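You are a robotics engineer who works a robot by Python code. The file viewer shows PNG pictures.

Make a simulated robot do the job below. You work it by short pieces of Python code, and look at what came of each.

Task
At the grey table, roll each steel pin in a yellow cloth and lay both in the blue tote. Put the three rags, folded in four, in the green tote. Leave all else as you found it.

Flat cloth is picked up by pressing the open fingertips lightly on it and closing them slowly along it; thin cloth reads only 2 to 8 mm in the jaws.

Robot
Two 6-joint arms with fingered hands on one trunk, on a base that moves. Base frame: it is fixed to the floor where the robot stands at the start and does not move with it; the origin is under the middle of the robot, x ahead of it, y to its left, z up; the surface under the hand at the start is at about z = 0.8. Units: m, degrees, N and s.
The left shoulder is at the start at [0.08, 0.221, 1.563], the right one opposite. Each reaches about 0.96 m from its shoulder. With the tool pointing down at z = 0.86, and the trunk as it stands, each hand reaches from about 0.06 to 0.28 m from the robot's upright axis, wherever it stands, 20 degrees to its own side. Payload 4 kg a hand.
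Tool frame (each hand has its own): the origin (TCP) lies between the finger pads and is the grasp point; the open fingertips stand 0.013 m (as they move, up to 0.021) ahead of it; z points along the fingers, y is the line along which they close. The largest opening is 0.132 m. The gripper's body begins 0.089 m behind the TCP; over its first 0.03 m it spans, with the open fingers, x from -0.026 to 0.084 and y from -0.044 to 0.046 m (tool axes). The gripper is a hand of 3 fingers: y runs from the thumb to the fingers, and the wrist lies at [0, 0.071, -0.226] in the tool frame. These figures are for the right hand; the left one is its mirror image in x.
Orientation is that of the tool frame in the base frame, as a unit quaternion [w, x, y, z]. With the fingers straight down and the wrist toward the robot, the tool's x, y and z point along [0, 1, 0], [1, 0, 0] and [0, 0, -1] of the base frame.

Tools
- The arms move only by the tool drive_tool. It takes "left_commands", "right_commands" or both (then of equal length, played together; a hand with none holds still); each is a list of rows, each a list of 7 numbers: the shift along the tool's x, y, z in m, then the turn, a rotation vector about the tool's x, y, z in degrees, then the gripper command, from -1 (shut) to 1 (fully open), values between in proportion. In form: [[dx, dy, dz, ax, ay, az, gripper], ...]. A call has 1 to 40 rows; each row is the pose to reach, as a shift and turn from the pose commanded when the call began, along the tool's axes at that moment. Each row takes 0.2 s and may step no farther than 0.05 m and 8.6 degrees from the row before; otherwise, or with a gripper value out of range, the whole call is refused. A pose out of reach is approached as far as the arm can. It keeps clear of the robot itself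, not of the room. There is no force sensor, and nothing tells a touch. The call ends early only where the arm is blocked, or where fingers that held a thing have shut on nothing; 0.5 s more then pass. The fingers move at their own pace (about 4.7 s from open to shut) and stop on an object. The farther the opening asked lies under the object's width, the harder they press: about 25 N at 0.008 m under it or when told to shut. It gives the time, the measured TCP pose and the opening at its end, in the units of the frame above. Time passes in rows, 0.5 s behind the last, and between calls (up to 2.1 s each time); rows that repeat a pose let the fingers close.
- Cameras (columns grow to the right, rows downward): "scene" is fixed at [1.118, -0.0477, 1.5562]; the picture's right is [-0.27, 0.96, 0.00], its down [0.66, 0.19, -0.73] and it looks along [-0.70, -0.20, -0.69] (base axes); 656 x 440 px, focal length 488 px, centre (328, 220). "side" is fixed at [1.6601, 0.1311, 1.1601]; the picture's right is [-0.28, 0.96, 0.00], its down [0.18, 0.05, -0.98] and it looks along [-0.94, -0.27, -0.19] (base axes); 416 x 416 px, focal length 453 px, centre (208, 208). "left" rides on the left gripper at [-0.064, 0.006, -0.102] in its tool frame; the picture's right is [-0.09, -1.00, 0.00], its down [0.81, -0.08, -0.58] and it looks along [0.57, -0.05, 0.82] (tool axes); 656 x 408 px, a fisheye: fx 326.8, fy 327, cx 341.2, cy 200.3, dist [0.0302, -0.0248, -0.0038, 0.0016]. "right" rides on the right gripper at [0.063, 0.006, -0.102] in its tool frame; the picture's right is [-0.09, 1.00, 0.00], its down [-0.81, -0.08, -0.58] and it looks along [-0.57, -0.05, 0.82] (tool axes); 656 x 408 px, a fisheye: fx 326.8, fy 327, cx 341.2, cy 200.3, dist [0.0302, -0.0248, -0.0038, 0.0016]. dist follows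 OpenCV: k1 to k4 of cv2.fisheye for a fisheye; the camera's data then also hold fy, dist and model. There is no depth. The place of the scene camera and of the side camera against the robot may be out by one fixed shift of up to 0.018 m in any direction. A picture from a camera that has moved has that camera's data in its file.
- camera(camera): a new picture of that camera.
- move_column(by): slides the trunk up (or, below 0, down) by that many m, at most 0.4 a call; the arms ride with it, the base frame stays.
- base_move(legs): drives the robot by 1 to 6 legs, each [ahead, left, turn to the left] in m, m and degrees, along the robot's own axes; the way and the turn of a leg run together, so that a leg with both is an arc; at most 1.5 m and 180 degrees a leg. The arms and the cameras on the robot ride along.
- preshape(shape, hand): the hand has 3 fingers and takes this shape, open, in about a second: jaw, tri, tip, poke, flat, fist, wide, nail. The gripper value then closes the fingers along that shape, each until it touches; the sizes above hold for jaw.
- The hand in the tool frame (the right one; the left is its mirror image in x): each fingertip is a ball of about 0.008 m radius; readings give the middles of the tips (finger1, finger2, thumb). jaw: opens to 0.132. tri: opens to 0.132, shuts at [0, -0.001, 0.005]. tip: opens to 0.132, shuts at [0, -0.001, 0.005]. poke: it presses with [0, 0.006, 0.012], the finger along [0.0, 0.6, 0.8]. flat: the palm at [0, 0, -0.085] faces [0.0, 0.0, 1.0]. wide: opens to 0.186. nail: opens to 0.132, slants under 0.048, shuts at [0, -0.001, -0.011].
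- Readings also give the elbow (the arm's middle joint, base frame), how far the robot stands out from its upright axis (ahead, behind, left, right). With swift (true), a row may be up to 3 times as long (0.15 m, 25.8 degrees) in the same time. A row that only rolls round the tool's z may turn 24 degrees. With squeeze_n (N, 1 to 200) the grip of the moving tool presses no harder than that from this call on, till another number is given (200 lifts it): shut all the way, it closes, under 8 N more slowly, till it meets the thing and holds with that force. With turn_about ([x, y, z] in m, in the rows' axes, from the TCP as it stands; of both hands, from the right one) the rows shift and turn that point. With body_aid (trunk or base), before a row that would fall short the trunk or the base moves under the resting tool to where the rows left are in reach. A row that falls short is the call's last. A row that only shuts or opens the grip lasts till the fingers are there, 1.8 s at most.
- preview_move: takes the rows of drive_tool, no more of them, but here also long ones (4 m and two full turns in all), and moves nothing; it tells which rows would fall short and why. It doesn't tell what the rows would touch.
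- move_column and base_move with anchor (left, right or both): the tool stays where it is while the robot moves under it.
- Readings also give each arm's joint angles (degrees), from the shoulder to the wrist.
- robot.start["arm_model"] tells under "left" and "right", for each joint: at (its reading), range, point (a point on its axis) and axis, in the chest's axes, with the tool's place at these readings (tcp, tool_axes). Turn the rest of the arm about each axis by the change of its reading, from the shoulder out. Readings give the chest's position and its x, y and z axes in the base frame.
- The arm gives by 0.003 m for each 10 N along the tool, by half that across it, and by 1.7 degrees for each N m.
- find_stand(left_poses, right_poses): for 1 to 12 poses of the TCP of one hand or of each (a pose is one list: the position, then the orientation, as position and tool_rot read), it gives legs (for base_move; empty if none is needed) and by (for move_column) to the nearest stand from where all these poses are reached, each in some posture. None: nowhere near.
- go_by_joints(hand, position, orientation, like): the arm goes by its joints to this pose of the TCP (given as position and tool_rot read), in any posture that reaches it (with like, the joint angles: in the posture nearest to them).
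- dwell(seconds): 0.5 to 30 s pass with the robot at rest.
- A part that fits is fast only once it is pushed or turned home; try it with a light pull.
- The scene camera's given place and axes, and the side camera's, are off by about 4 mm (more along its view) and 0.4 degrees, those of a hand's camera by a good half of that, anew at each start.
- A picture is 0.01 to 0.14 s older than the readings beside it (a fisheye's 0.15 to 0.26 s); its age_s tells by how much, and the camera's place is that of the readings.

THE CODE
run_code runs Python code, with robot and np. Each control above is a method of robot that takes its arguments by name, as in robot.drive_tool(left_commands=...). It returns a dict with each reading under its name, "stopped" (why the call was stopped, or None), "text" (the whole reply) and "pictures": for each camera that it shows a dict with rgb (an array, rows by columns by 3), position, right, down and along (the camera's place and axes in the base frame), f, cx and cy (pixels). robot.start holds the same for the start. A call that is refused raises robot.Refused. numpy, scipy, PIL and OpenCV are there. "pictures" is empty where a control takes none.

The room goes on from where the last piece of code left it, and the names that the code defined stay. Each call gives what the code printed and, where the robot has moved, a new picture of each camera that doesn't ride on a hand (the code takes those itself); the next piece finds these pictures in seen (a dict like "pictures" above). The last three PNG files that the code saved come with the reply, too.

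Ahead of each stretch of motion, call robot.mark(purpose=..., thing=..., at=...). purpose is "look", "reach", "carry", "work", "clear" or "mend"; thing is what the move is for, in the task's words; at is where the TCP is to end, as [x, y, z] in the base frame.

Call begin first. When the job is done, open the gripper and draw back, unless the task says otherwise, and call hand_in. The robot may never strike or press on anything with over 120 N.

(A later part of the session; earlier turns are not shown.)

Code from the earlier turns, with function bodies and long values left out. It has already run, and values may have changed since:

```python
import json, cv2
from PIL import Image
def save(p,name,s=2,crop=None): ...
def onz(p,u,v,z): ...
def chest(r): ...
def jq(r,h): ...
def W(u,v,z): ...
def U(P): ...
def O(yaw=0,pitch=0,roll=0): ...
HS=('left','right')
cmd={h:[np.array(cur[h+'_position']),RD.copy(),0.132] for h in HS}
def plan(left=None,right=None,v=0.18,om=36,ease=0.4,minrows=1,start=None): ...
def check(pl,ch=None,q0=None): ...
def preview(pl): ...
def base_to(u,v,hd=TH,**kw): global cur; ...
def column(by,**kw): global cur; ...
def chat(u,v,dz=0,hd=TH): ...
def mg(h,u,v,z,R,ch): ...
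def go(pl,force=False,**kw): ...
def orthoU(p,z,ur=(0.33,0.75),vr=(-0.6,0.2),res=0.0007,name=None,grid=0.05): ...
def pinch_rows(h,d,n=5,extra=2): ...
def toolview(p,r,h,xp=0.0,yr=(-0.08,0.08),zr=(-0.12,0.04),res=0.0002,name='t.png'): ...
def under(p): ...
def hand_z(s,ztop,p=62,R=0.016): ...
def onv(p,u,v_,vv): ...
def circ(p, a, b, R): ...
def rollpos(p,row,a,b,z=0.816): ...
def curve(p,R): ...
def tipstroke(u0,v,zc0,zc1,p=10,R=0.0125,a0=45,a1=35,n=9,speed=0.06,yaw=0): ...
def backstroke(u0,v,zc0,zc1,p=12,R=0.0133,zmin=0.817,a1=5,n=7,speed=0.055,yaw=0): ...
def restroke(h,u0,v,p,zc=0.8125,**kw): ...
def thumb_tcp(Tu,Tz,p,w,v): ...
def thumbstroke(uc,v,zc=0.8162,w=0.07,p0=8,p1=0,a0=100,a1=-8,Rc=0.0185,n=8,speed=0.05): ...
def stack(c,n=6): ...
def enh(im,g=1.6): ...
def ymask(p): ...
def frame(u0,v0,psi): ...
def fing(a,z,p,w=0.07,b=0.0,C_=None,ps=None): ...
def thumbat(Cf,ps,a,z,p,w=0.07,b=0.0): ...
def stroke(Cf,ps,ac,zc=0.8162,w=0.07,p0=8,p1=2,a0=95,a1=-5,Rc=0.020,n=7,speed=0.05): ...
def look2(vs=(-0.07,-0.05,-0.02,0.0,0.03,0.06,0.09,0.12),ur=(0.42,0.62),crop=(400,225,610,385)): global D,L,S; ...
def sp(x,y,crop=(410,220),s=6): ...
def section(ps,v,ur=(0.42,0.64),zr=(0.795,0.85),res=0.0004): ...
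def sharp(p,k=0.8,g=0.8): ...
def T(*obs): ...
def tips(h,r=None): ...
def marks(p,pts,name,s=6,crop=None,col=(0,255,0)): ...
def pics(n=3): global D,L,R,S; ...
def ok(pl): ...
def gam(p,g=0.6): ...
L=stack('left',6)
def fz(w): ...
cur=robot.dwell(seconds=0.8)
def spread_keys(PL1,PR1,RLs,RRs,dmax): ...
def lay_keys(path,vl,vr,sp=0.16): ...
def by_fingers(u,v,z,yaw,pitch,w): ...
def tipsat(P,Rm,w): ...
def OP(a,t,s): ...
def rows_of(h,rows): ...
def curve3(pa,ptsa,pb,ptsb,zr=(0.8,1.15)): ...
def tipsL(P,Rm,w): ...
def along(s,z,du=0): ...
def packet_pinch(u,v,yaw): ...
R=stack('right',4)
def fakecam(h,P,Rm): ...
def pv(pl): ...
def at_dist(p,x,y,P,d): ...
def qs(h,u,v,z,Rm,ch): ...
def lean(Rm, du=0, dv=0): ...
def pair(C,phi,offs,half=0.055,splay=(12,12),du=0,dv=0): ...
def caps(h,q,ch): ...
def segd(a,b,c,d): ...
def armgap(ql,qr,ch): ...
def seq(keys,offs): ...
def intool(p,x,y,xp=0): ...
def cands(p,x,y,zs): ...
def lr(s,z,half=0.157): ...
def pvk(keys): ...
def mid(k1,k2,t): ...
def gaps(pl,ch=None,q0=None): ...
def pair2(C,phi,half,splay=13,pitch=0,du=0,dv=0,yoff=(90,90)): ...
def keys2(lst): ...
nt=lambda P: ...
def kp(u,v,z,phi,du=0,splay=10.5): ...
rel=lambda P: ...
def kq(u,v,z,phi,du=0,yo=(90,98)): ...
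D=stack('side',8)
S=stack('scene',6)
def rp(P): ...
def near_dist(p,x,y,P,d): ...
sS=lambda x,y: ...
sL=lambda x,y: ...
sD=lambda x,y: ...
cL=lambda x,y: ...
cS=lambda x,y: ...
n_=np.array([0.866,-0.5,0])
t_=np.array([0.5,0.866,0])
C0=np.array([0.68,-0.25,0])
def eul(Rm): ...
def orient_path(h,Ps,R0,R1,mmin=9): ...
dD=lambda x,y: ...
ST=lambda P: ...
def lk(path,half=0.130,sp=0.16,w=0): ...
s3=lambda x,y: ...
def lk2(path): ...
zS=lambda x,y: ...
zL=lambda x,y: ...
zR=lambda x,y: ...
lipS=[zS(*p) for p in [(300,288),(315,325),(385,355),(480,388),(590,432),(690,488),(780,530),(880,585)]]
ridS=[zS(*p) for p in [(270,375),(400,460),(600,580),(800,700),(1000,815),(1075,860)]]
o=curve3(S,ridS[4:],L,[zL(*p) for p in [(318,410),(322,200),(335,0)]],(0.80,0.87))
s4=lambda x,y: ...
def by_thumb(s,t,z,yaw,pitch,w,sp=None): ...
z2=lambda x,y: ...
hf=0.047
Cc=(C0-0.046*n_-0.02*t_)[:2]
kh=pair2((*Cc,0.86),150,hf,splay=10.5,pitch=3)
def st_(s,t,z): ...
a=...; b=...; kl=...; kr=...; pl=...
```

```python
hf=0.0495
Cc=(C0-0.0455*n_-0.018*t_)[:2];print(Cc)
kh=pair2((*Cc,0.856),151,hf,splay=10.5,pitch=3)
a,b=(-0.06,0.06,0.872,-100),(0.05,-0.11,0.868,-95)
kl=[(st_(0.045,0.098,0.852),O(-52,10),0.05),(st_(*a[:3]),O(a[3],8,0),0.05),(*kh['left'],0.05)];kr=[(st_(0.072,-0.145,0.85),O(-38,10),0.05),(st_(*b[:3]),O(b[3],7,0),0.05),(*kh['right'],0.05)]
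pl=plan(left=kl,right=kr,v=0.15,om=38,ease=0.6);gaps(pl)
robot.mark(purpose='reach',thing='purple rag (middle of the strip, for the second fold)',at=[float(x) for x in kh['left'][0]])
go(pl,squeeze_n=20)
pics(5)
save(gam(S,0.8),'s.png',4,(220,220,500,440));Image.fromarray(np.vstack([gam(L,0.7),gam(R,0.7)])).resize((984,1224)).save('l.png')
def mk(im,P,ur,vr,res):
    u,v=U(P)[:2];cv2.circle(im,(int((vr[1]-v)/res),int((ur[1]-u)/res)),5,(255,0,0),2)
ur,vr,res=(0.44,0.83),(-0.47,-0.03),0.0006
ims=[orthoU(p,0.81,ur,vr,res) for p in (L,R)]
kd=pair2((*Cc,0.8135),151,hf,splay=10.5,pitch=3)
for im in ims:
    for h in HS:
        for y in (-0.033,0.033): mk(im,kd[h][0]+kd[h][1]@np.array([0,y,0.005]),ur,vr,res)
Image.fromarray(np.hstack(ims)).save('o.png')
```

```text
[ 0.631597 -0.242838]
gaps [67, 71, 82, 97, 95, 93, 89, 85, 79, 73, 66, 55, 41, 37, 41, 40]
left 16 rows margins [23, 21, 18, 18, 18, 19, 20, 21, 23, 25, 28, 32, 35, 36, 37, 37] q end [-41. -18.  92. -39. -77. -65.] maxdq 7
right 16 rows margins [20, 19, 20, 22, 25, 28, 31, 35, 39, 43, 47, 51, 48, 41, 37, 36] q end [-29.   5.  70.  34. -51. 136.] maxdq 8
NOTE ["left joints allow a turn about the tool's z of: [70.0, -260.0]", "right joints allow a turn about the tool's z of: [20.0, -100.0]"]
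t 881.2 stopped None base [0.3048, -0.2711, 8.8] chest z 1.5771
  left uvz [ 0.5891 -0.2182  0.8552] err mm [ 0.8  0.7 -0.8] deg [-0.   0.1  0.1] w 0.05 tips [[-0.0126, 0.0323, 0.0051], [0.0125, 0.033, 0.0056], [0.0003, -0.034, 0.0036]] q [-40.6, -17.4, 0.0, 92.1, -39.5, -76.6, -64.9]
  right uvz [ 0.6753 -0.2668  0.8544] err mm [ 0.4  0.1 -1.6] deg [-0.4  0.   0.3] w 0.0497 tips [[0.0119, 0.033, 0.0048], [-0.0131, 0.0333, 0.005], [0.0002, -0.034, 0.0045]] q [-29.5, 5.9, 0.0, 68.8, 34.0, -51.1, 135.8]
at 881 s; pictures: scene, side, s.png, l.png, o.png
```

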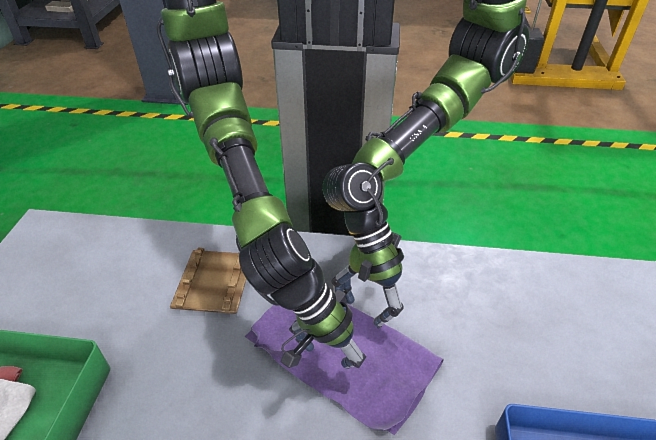

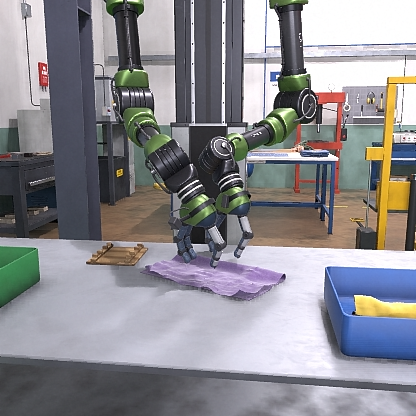

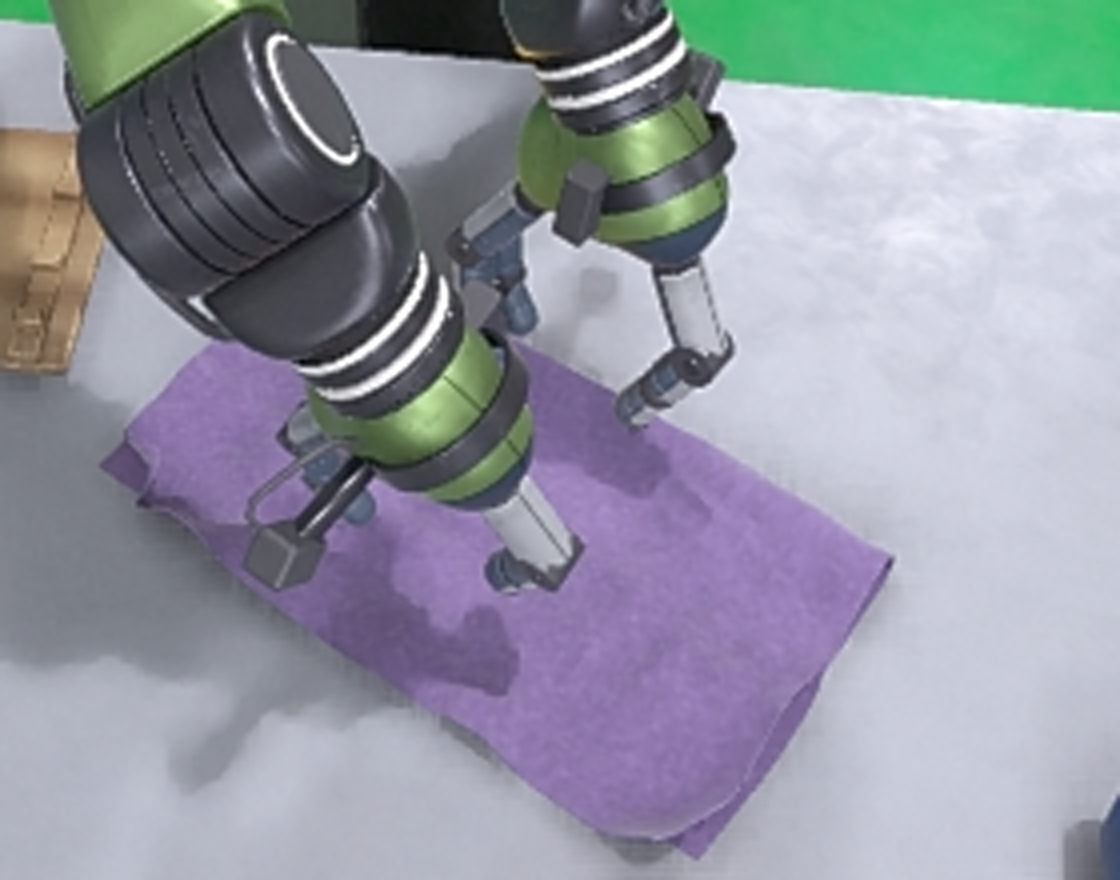

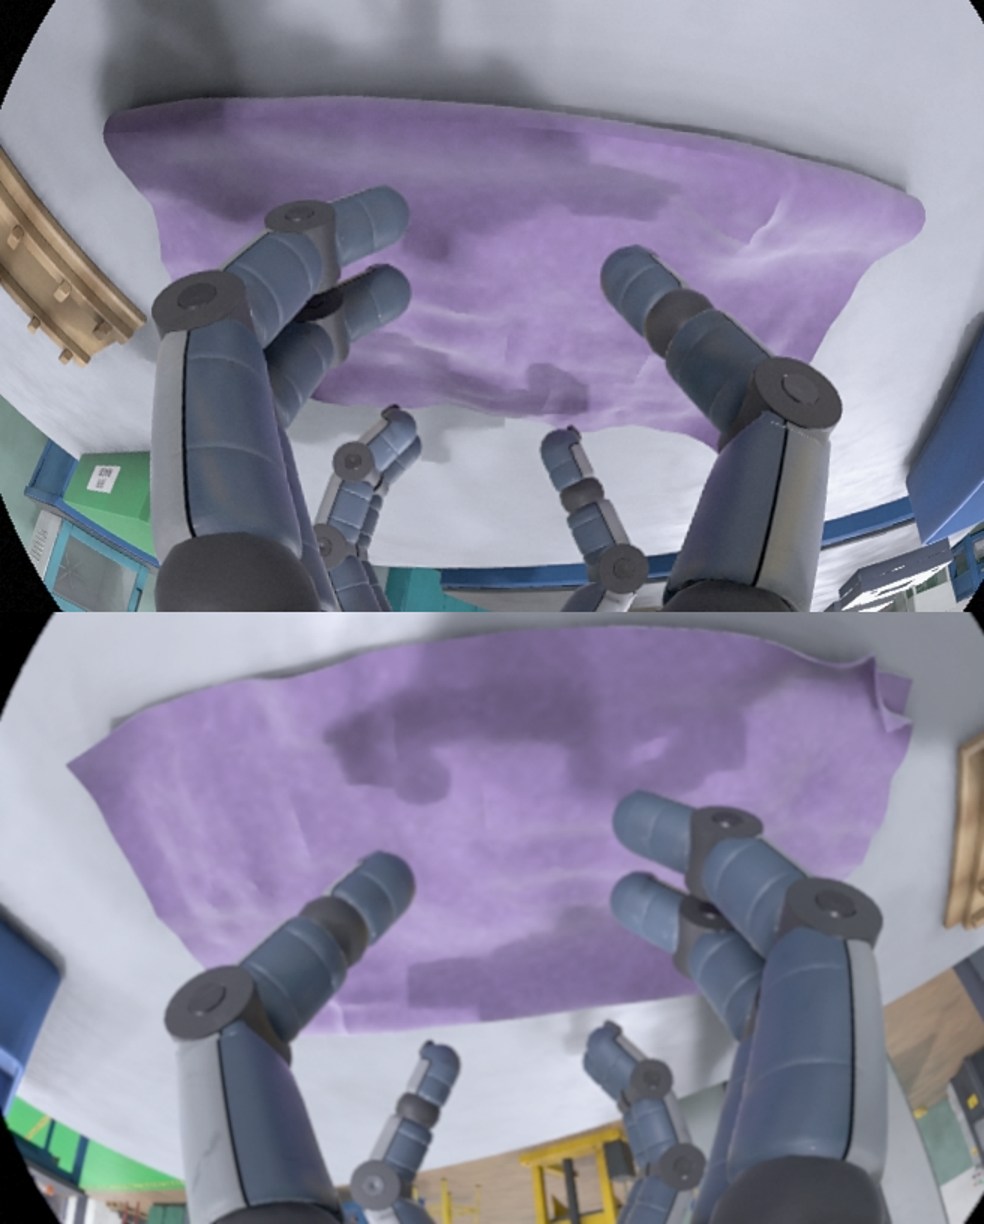

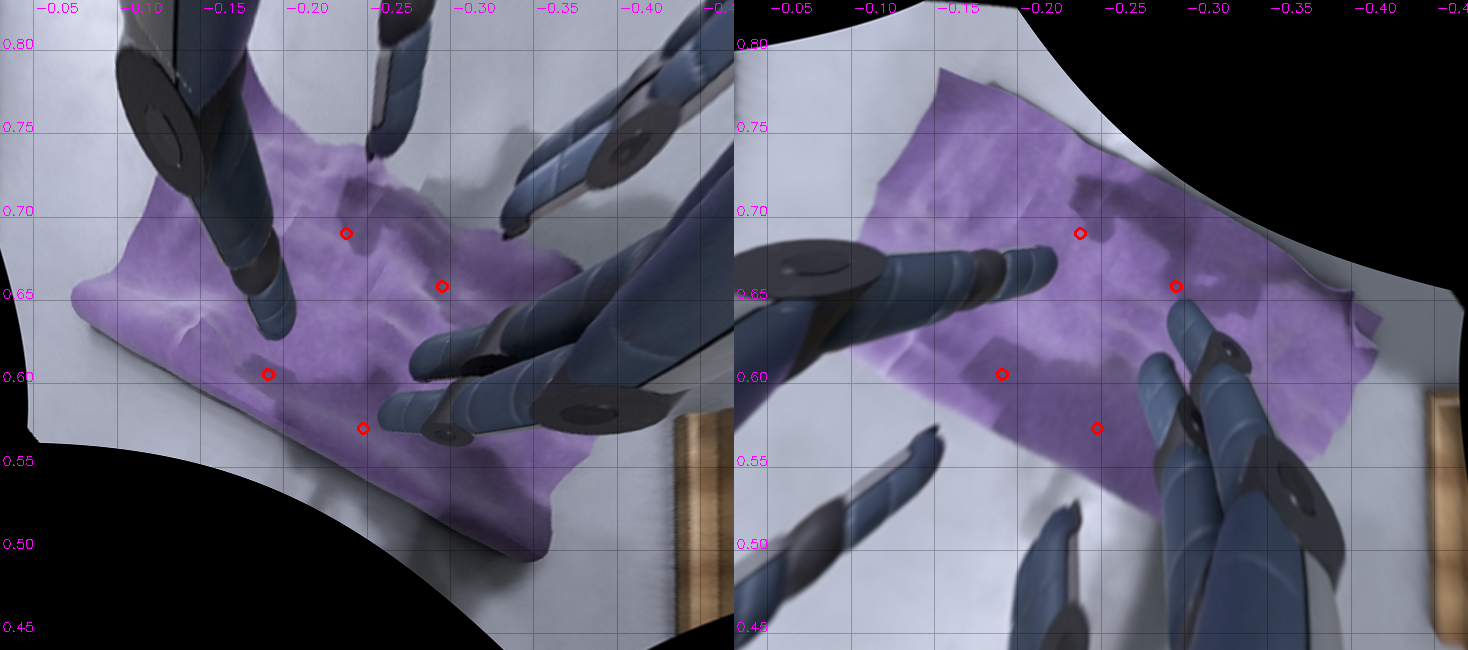

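```python
print('near R',ST(onz(L,104/1.5,130/1.5,0.81)),'near L',ST(onz(L,925/1.5,215/1.5,0.812)),'near mid',ST(onz(L,520/1.5,107/1.5,0.81)))
print('far L',ST(onz(R,67/1.5,154/1.5,0.815)),'far R bot',ST(onz(R,912/1.5,68/1.5,0.806)),'far R top',ST(onz(R,875/1.5,45/1.5,0.812)),ST(onz(R,912/1.5,115/1.5,0.812)),'far mid',ST(onz(R,520/1.5,15/1.5,0.808)))
for h in HS: print(h,ST(kd[h][0]))
```

```text
near R [-0.109 -0.182  0.81 ] near L [-0.116  0.136  0.812] near mid [-0.121 -0.021  0.81 ]
far L [0.048 0.132 0.815] far R bot [ 0.048 -0.171  0.806] far R top [ 0.055 -0.142  0.812] [ 0.031 -0.172  0.812] far mid [ 0.056 -0.025  0.808]
left [-0.095 -0.019  0.814]
right [ 0.004 -0.017  0.814]
at 881 s; pictures: none, as the robot has not moved
```

```python
hf=0.052
Cc=(C0-0.0455*n_-0.021*t_)[:2];print(Cc)
k0=pair2((*Cc,0.825),151,hf,splay=10.5,pitch=3);kd=pair2((*Cc,0.8135),151,hf,splay=10.5,pitch=3)
pl=plan(**keys2([(k0,0.05,0.08),(kd,0.05,0.035)]),ease=0.3)
for i in range(10):
    k=pair2((*Cc,0.8135),151,hf,splay=10.5,pitch=3+3*(i+1)/10)
    for h in HS: pl[h].append((*k[h],0))
gaps(pl)
robot.mark(purpose='reach',thing='purple rag (middle of the strip, for the second fold)',at=[float(x) for x in kd['left'][0]])
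go(pl,squeeze_n=20)
ku=pair2((*Cc,0.865),151,hf,splay=10.5,pitch=3)
pl=plan(**keys2([(ku,0,0.06)]),ease=0.4)
robot.mark(purpose='work',thing='purple rag (second fold: lift it by the middle)',at=[float(x) for x in ku['left'][0]])
go(pl,squeeze_n=20)
pics(4)
save(gam(S,0.8),'s.png',4,(220,220,500,440));save(gam(D,0.8),'d.png',6,(120,190,320,320));Image.fromarray(np.vstack([gam(L,0.7),gam(R,0.7)])).resize((984,1224)).save('l.png')
```

```text
[ 0.630097 -0.245436]
gaps [40, 43, 45, 46, 47, 47, 47, 47, 47, 48, 48, 48, 48, 48, 48, 49]
left 16 rows margins [38, 39, 41, 42, 42, 42, 43, 43, 43, 43, 44, 44, 44, 45, 45, 45] q end [-39. -15.  83. -38. -69. -63.] maxdq 3
right 16 rows margins [37, 39, 41, 42, 43, 43, 43, 43, 42, 42, 42, 41, 41, 41, 41, 40] q end [-30.  10.  56.  36. -46. 131.] maxdq 3
NOTE ["left joints allow a turn about the tool's z of: [60.0, -270.0]", "right joints allow a turn about the tool's z of: [20.0, -60.0]"]
t 885.0 stopped None base [0.3047, -0.2711, 8.8] chest z 1.5771
  left uvz [ 0.5855 -0.2191  0.8188] err mm [0.8 1.1 5.3] deg [ 0.8 -0.8  0.1] w 0.022 tips [[-0.0113, 0.0068, 0.0047], [0.0122, 0.0039, 0.004], [-0.0004, -0.0332, 0.0041]] q [-39.3, -15.6, 0.0, 84.2, -39.1, -70.1, -62.4]
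  right uvz [ 0.6768 -0.2696  0.8152] err mm [1.2 1.  1.7] deg [-0.  -0.1 -0.1] w 0.004 tips [[0.0121, 0.0028, 0.0029], [-0.0123, 0.0036, 0.0048], [0.0001, -0.0121, 0.0025]] q [-29.6, 10.9, 0.0, 55.3, 35.7, -45.6, 131.5]
left 7 rows margins [45, 43, 41, 39, 37, 36, 36] q end [-42. -18.  94. -39. -79. -65.] maxdq 2
right 7 rows margins [40, 39, 38, 37, 36, 35, 35] q end [-28.   5.  72.  34. -53. 136.] maxdq 4
NOTE ["left joints allow a turn about the tool's z of: [70.0, -260.0]", "right joints allow a turn about the tool's z of: [20.0, -120.0]"]
t 887.0 stopped None base [0.3047, -0.2711, 8.8] chest z 1.5771
  left uvz [ 0.585  -0.2194  0.864 ] err mm [ 0.4  0.8 -1. ] deg [-0.4  0.1  0.2] w 0.0086 tips [[-0.012, -0.004, 0.003], [0.0114, -0.0034, 0.0034], [-0.0001, -0.0231, 0.0029]] q [-41.0, -18.3, 0.0, 94.3, -39.0, -77.8, -65.4]
  right uvz [ 0.6759 -0.2707  0.8635] err mm [ 0.4 -0.1 -1.5] deg [-0.4 -0.  -0.1] w 0.0018 tips [[0.0121, 0.0028, 0.0029], [-0.0124, 0.0028, 0.0058], [0.0001, -0.0121, 0.0025]] q [-29.0, 5.0, 0.0, 71.4, 33.2, -52.6, 136.9]
at 887 s; pictures: scene, side, s.png, d.png, l.png
```

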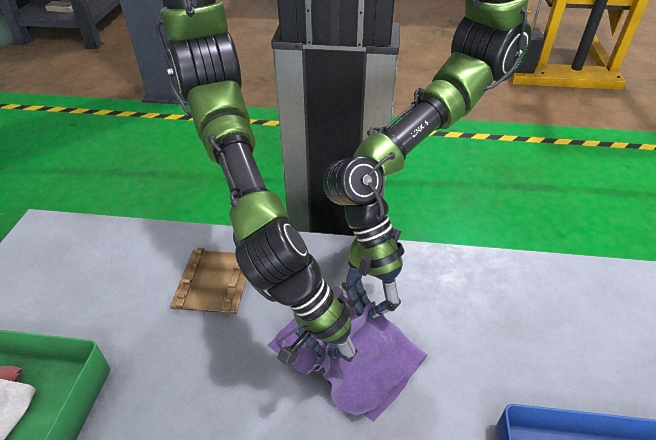

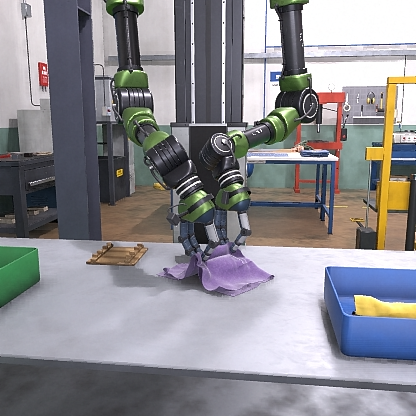

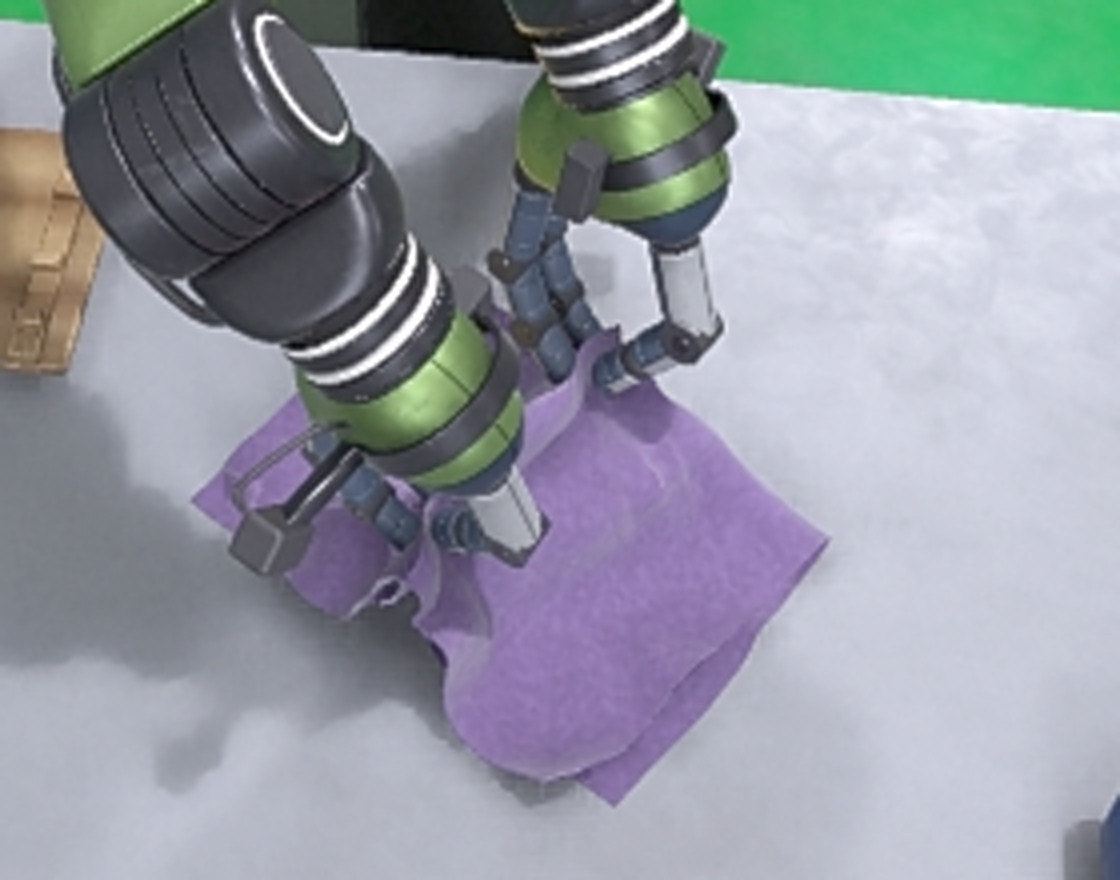

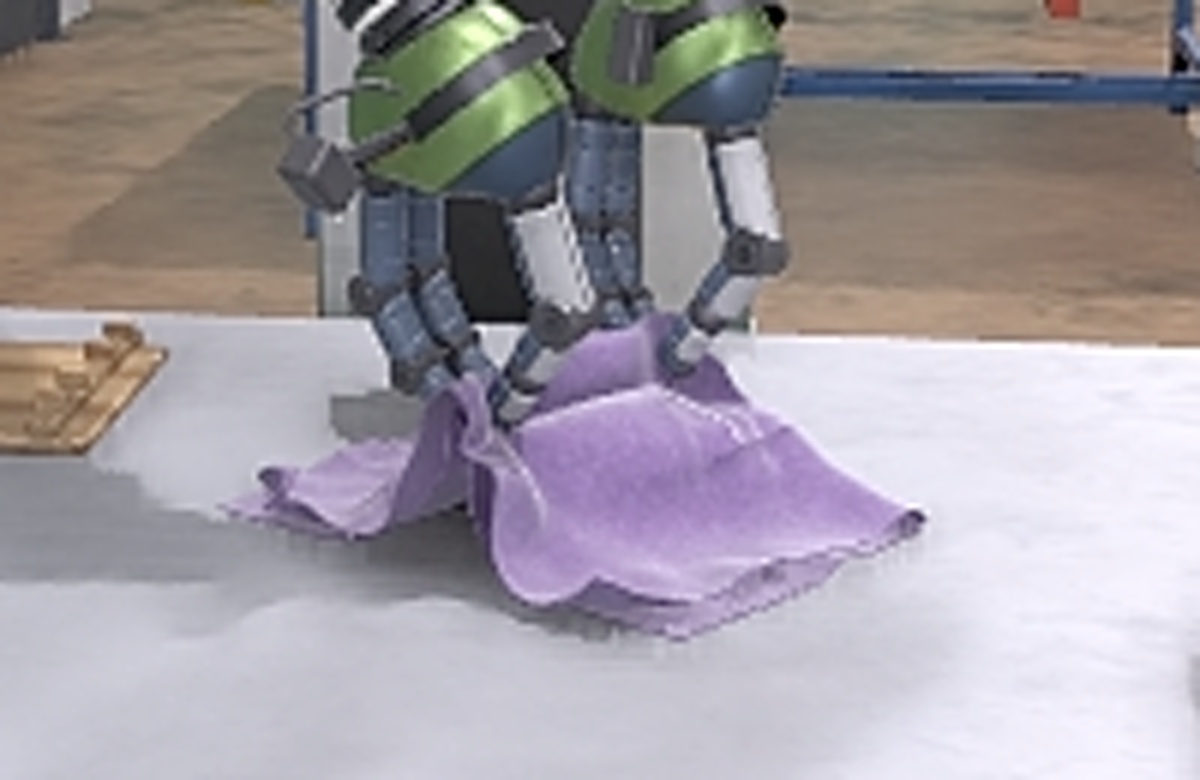

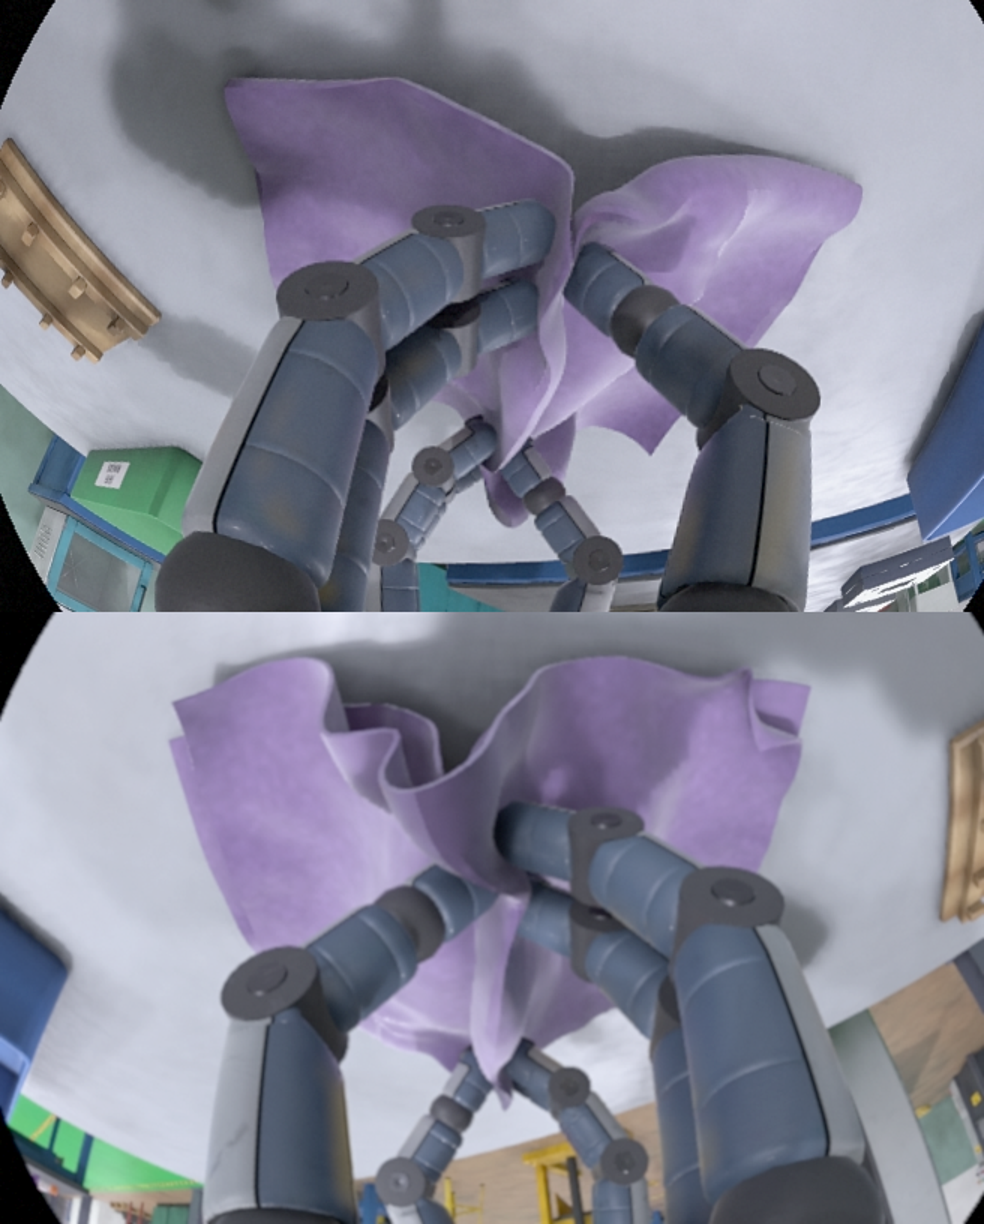

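```python
def off(k,dl=0.009,dr=0.0):
    return {'left':(k['left'][0]+k['left'][1]@np.array([0,dl,0]),k['left'][1]),'right':(k['right'][0]+k['right'][1]@np.array([0,dr,0]),k['right'][1])}
ks=[(off(kp(0.635,-0.25,0.95,148,-2),0.005),0,0.10),(off(kp(0.68,-0.31,1.02,135,-8)),0,0.13),(off(kp(0.762,-0.413,1.06,112,-16)),0,0.13),(off(kq(0.785,-0.498,1.10,90,-14)),0,0.13)]
pl=plan(**keys2(ks),om=28,ease=0.7);q=check(pl);gaps(pl);print(robot.preview_move(**{h+'_commands':rows_of(h,pl[h][:40]) for h in pl})['text'][:300])
print([float(round(np.linalg.norm(a[0]-b[0]),3)) for a,b in zip(pl['left'],pl['right'])])
```

```text
left 22 rows margins [35, 34, 33, 30, 28, 26, 25, 25, 26, 27, 29, 31, 35, 37, 39, 41, 43, 44, 46, 44, 42, 41] q end [ -45.   11.   98.  -31.  -64. -131.] maxdq 6
right 22 rows margins [35, 34, 32, 30, 28, 27, 24, 22, 21, 21, 20, 19, 19, 18, 17, 16, 15, 14, 13, 12, 11, 11] q end [ 12.  -6. 118.  26. -63. 161.] maxdq 5
gaps [42, 42, 41, 40, 39, 38, 40, 40, 41, 41, 42, 43, 45, 47, 47, 46, 47, 49, 52, 54, 56, 56]
every row is in reach
left fingertips at the last pose, as now bent (base frame): [[0.839, -0.309, 1.094], [0.841, -0.332, 1.098], [0.858, -0.318, 1.1]]
right fingertips at the last pose, as now bent (base frame): [[0.862, -0.434, 1.094], [0.853, -0.411, 1.095], [0.871, -0.418, 1.1]]
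[0.104, 0.104, 0.104, 0.104, 0.104, 0.104, 0.104, 0.104, 0.104, 0.104, 0.104, 0.105, 0.106, 0.106, 0.106, 0.104, 0.103, 0.103, 0.103, 0.104, 0.104, 0.104]
at 887 s; pictures: scene, side
```

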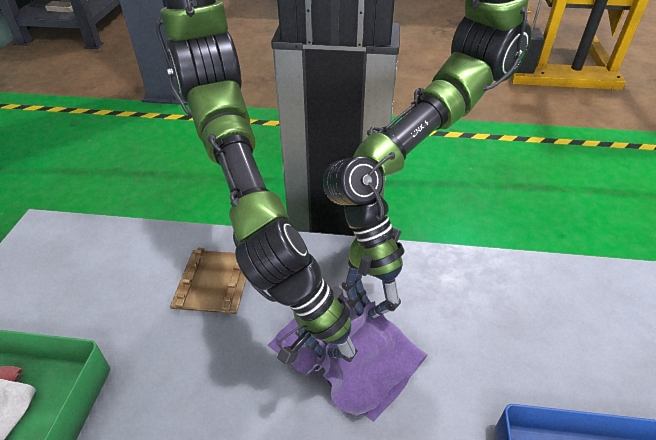

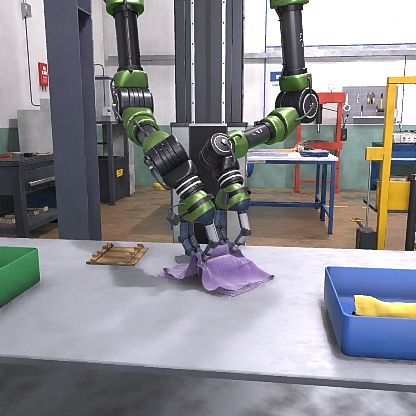

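```python
robot.mark(purpose='carry',thing='purple rag (folded in four) to the green tote',at=[float(x) for x in pl['left'][-1][0]])
go(pl,squeeze_n=20)
pics(4)
save(gam(S,0.8),'s.png',4,(20,170,330,440));save(gam(D,0.8),'d.png',6,(0,100,190,300));Image.fromarray(np.vstack([gam(L,0.7),gam(R,0.7)])).resize((984,1224)).save('l.png')
```

```text
left 22 rows margins [35, 34, 33, 30, 28, 26, 25, 25, 26, 27, 29, 31, 35, 37, 39, 41, 43, 44, 46, 44, 42, 41] q end [ -45.   11.   98.  -31.  -64. -131.] maxdq 6
right 22 rows margins [35, 34, 32, 30, 28, 27, 24, 22, 21, 21, 20, 19, 19, 18, 17, 16, 15, 14, 13, 12, 11, 11] q end [ 12.  -6. 118.  26. -63. 161.] maxdq 5
NOTE ["left joints allow a turn about the tool's z of: [30.0, -80.0]", "right joints allow a turn about the tool's z of: [0.0, -90.0]"]
t 892.6 stopped None base [0.3048, -0.2711, 8.8] chest z 1.5771
  left uvz [ 0.7764 -0.4449  1.0974] err mm [ 0.1  1.1 -0.4] deg [-0.  -0.2 -0. ] w 0.009 tips [[-0.012, -0.004, 0.003], [0.0114, -0.0044, 0.0032], [-0.0001, -0.0231, 0.0029]] q [-44.9, 10.8, 0.0, 99.0, -31.3, -63.9, -130.9]
  right uvz [ 0.7851 -0.5491  1.0995] err mm [ 0.1  0.9 -0.5] deg [-0.1  0.1  0.1] w 0.0022 tips [[0.0121, 0.0028, 0.0029], [-0.0124, 0.0028, 0.0058], [0.0007, -0.011, 0.003]] q [11.6, -5.9, 0.0, 118.6, 25.4, -62.4, 161.1]
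at 894 s; pictures: scene, side, s.png, d.png, l.png
```

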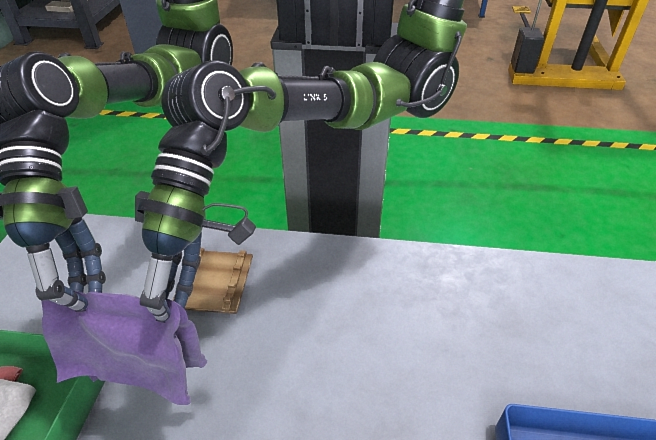

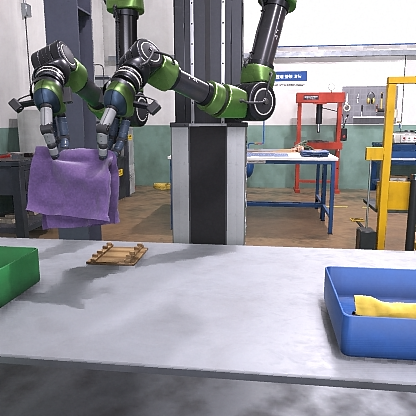

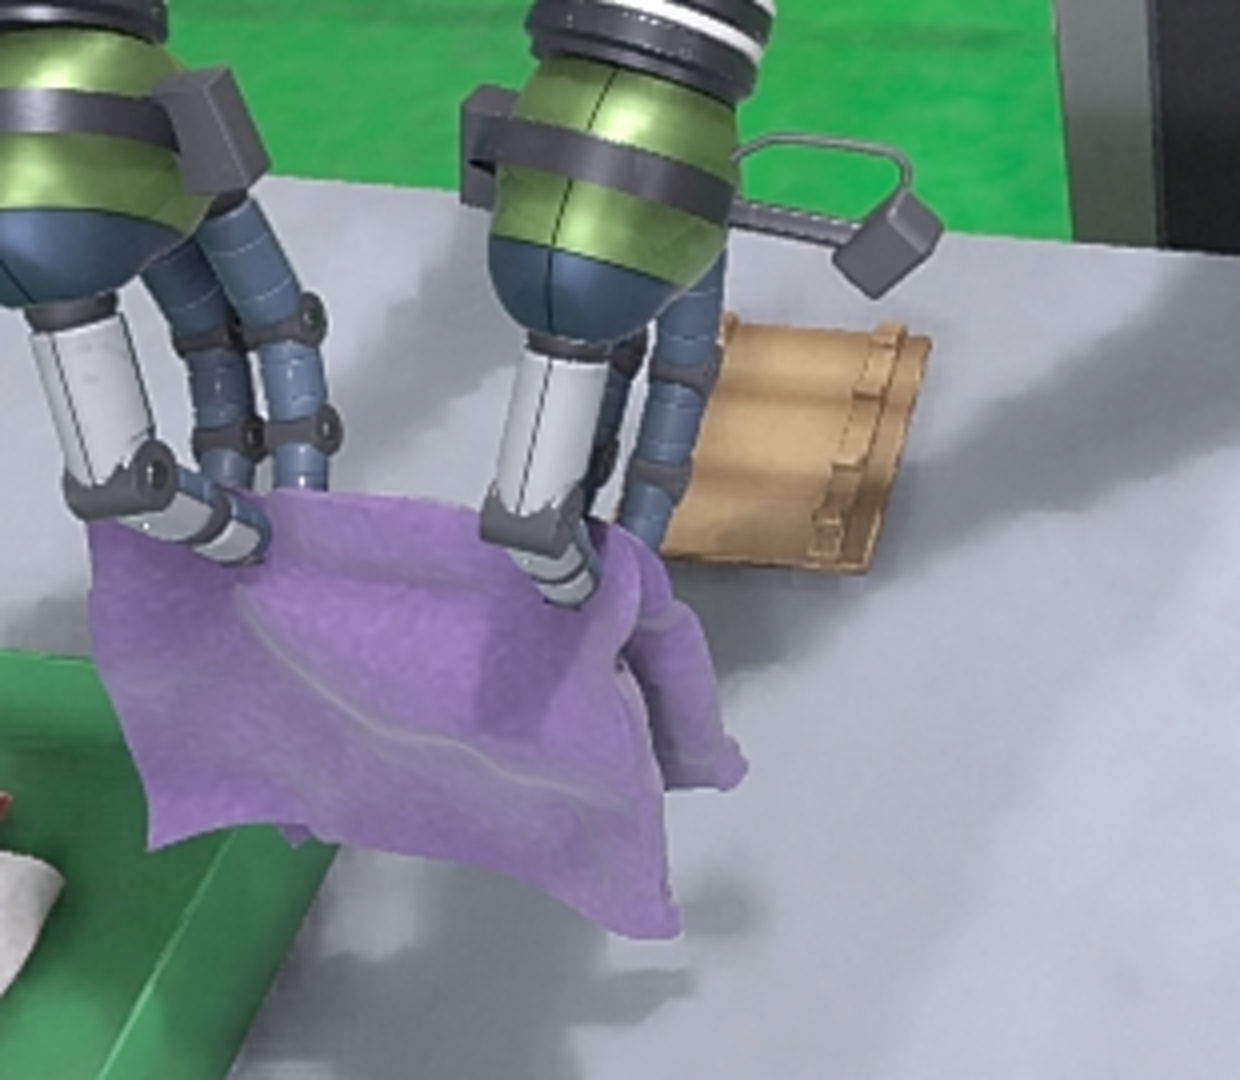

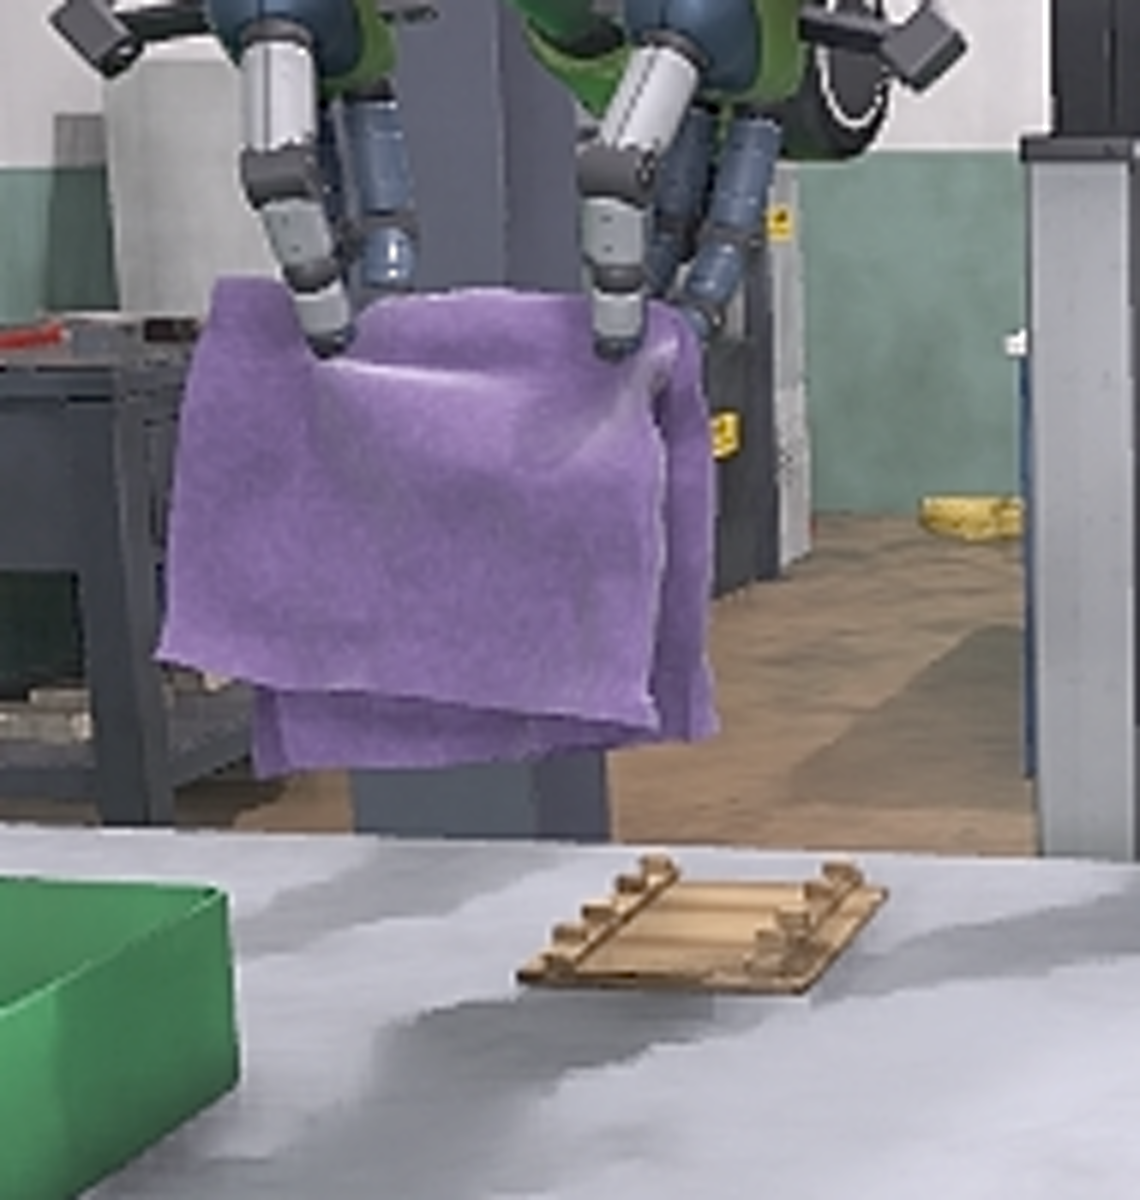

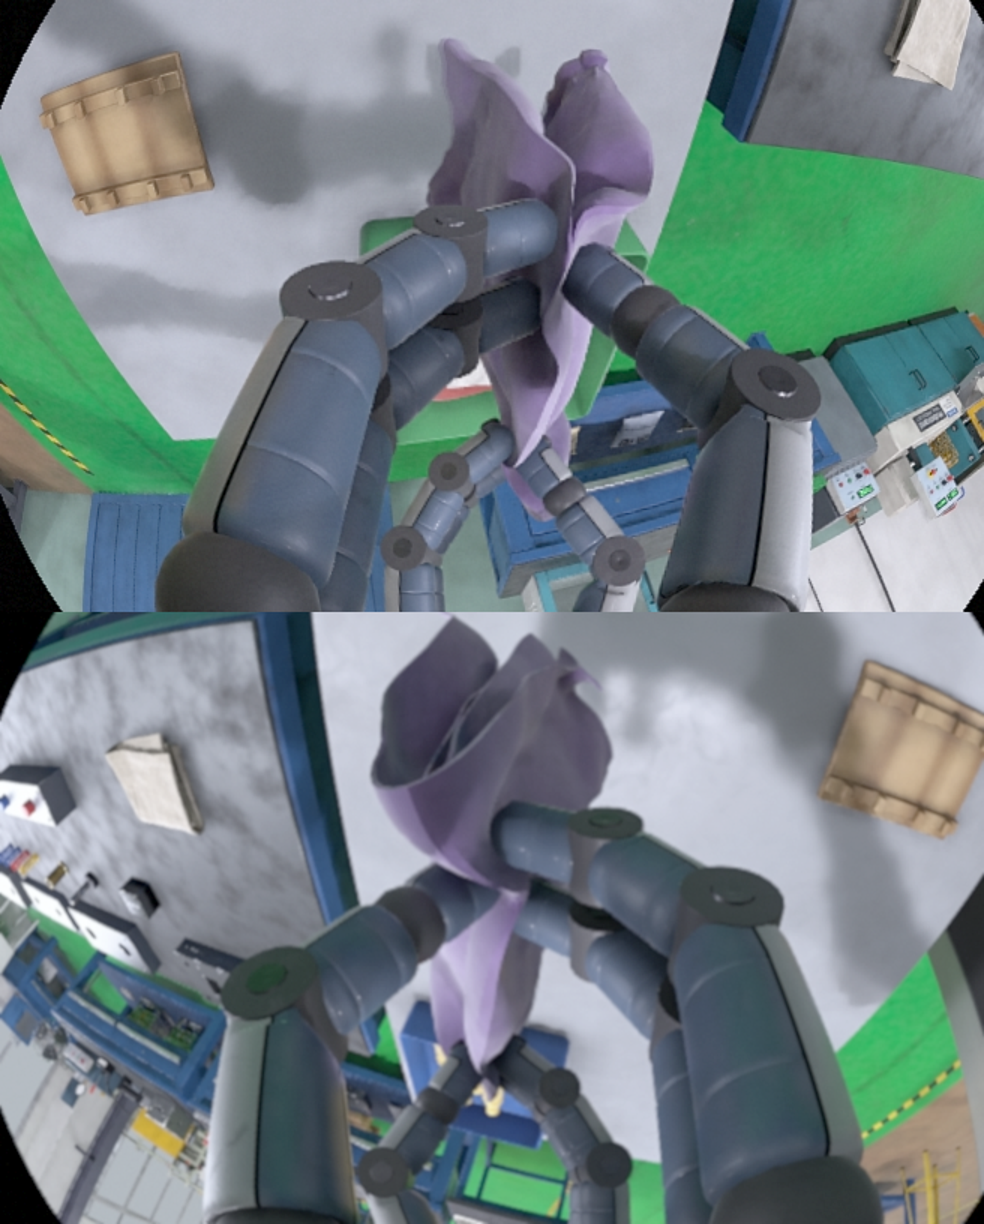

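```python
aS=lambda x,y:(20+x/4-0.38,170+y/4-0.38);aD=lambda x,y:(x/6-0.42,100+y/6-0.42)
for nm,a,b in [('far L',(680,935),(657,727)),('far R',(150,850),(160,657)),('near L',(745,772),(718,735)),('near R',(295,847),(258,778))]:
    print(nm,end=' ');T((S,*aS(*a)),(D,*aD(*b)))
print(U(tips('left')).round(3),U(tips('right')).round(3))
print(U([*cur['robot x, y, heading'][:2],0]))
```

```text
far L [ 0.842  -0.4236  0.9761] [0.0003 0.0003]
far R [ 0.8428 -0.5917  0.9946] [0.0002 0.0002]
near L [ 0.7749 -0.4262  0.9584] [0.0004 0.0004]
near R [ 0.8146 -0.5748  0.9473] [0.0004 0.0004]
[[ 0.782 -0.434  1.093]
 [ 0.781 -0.457  1.097]
 [ 0.799 -0.445  1.1  ]] [[ 0.785 -0.561  1.094]
 [ 0.782 -0.536  1.095]
 [ 0.796 -0.548  1.099]]
[ 0.25973755 -0.3145388   0.        ]
at 894 s; pictures: none, as the robot has not moved
```

```python
vv=-0.812
def chx(dv,dz,du=0):
    c,Cm=chest(cur);return (c+W(du,dv,dz),Cm)
qn={h:jq(cur,h) for h in HS}
for dz in (-0.065,-0.09,-0.11):
    c2=chx(-0.306,dz,-0.003)
    st={h:[cmd[h][0]+W(-0.003,-0.306,dz),cmd[h][1],0] for h in HS}
    ks=[(off(kq(0.70,vv,1.10+dz-0.003,90,-12)),0,0.12),(off(kq(0.665,vv,0.99,90,-10)),0,0.10),(off(kq(0.73,vv,0.965,90,-6)),0,0.1),(off(kq(0.79,vv,0.945,90,-3)),0,0.1),(off(kq(0.845,vv,0.922,90,-2)),0,0.09),(off(kq(0.883,vv,0.892,90,-2)),0,0.07),(off(kq(0.903,vv,0.858,90,-3)),0,0.06),(off(kq(0.915,vv,0.86,90,-4)),0,0.06),(off(kq(0.936,vv,0.878,90,-7)),0,0.06)]
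    p2=plan(**keys2(ks),start=st,ease=0.6);print(dz);check(p2,c2,qn);gaps(p2,c2,qn)
```

```text
-0.065
left 30 rows margins [41, 42, 43, 41, 40, 39, 40, 42, 44, 48, 47, 46, 44, 43, 42, 41, 41, 41, 41, 42, 42, 41, 34, 25, 10, -99, -99, -99, -99, -99] q end [ -33.   50.   10.  -51.  -21. -101.] maxdq 16
right 30 rows margins [11, 11, 13, 14, 15, 17, 19, 20, 19, 17, 15, 14, 13, 12, 12, 12, 12, 12, 13, 13, 14, 15, 17, 19, 20, 21, 22, 22, 22, 22] q end [  9.  22.  59.  32. -39. 149.] maxdq 4
gaps [56, 56, 56, 56, 56, 56, 56, 56, 56, 56, 56, 56, 56, 56, 56, 56, 56, 56, 56, 56, 56, 56, 56, 56, 58, 62, 63, 62, 62, 62]
-0.09
left 29 rows margins [41, 42, 43, 42, 40, 38, 38, 40, 44, 45, 44, 42, 41, 40, 39, 39, 39, 39, 39, 40, 41, 42, 38, 33, 28, 26, 27, 28, 28] q end [ -33.   41.   31.  -33.  -31. -121.] maxdq 6
right 29 rows margins [11, 11, 12, 14, 15, 16, 17, 17, 15, 13, 12, 11, 10, 10, 10, 10, 10, 11, 11, 12, 13, 14, 16, 17, 18, 18, 19, 19, 19] q end [  9.  21.  65.  29. -44. 153.] maxdq 4
gaps [56, 56, 56, 56, 56, 56, 56, 56, 56, 56, 56, 56, 56, 56, 56, 56, 56, 56, 56, 56, 56, 56, 56, 56, 56, 56, 56, 56, 56]
-0.11
left 29 rows margins [41, 42, 43, 42, 40, 37, 36, 38, 41, 43, 42, 41, 40, 39, 38, 37, 37, 37, 37, 38, 39, 40, 42, 40, 37, 36, 36, 37, 37] q end [ -33.   39.   39.  -29.  -36. -127.] maxdq 5
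right 29 rows margins [11, 11, 13, 14, 15, 15, 14, 14, 12, 11, 10, 9, 9, 8, 8, 8, 9, 9, 10, 10, 11, 13, 14, 15, 15, 16, 16, 16, 16] q end [  9.  20.  69.  27. -47. 155.] maxdq 5
gaps [56, 56, 56, 56, 56, 56, 56, 56, 56, 56, 56, 56, 56, 56, 56, 56, 56, 56, 56, 56, 56, 56, 56, 56, 56, 56, 56, 56, 56]
at 894 s; pictures: none, as the robot has not moved
```

```python
pl=plan(**keys2([(off(kq(0.665,-0.498,1.083,90,-11)),0,0.13)]),ease=0.7);gaps(pl)
robot.mark(purpose='carry',thing='purple rag (folded in four) to the green tote',at=[float(x) for x in W(0.655,-0.752,0.985)])
go(pl,squeeze_n=20)
base_to(0.257,-0.62)
pics(3)
save(gam(S,0.8),'s.png',4,(0,170,260,440));Image.fromarray(np.vstack([gam(L,0.7),gam(R,0.7)])).resize((984,1224)).save('l.png')
```

```text
gaps [56, 56, 56, 56, 56, 56, 56, 56, 56]
left 9 rows margins [41, 42, 43, 43, 41, 39, 37, 37, 37] q end [ -57.    1.  110.  -37.  -73. -122.] maxdq 2
right 9 rows margins [11, 11, 11, 12, 14, 15, 16, 16, 15] q end [ 18. -23. 131.  30. -64. 154.] maxdq 3
NOTE ["left joints allow a turn about the tool's z of: [40.0, -60.0]", "right joints allow a turn about the tool's z of: [10.0, -80.0]"]
t 895.7 stopped None base [0.3048, -0.2711, 8.8] chest z 1.5771
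  left uvz [ 0.6563 -0.4441  1.081 ] err mm [ 0.1  1.9 -0.3] deg [-0.3 -0.1  0. ] w 0.0086 tips [[-0.0122, -0.0044, 0.0037], [0.0114, -0.0044, 0.0032], [-0.0001, -0.0231, 0.0029]] q [-56.6, -0.1, 0.0, 110.4, -36.5, -72.4, -121.6]
  right uvz [ 0.6647 -0.5486  1.0822] err mm [-0.3  1.4 -0.8] deg [-0.3 -0.   0.1] w 0.0022 tips [[0.0121, 0.0028, 0.0029], [-0.0124, 0.0028, 0.0058], [0.0007, -0.011, 0.003]] q [16.9, -23.4, 0.0, 131.1, 29.2, -62.9, 154.7]
[ 0.2534 -0.6168  0.    ]
t 898.6 stopped None base [0.3448, -0.5708, 9.2] chest z 1.5771
  left uvz [ 0.6558 -0.747   1.081 ] err mm [0. 0. 0.] deg [0. 0. 0.] w 0.0086 tips [[-0.0122, -0.0044, 0.0037], [0.0114, -0.0044, 0.0032], [-0.0001, -0.0231, 0.0029]] q [-56.6, 0.1, 0.0, 110.2, -36.4, -72.7, -121.8]
  right uvz [ 0.6648 -0.8513  1.082 ] err mm [0. 0. 0.] deg [0. 0. 0.] w 0.0025 tips [[0.0121, 0.0028, 0.0029], [-0.0124, 0.0028, 0.0058], [0.0007, -0.011, 0.003]] q [16.9, -23.4, 0.0, 131.1, 29.2, -63.1, 154.7]
at 899 s; pictures: scene, side, s.png, l.png
```

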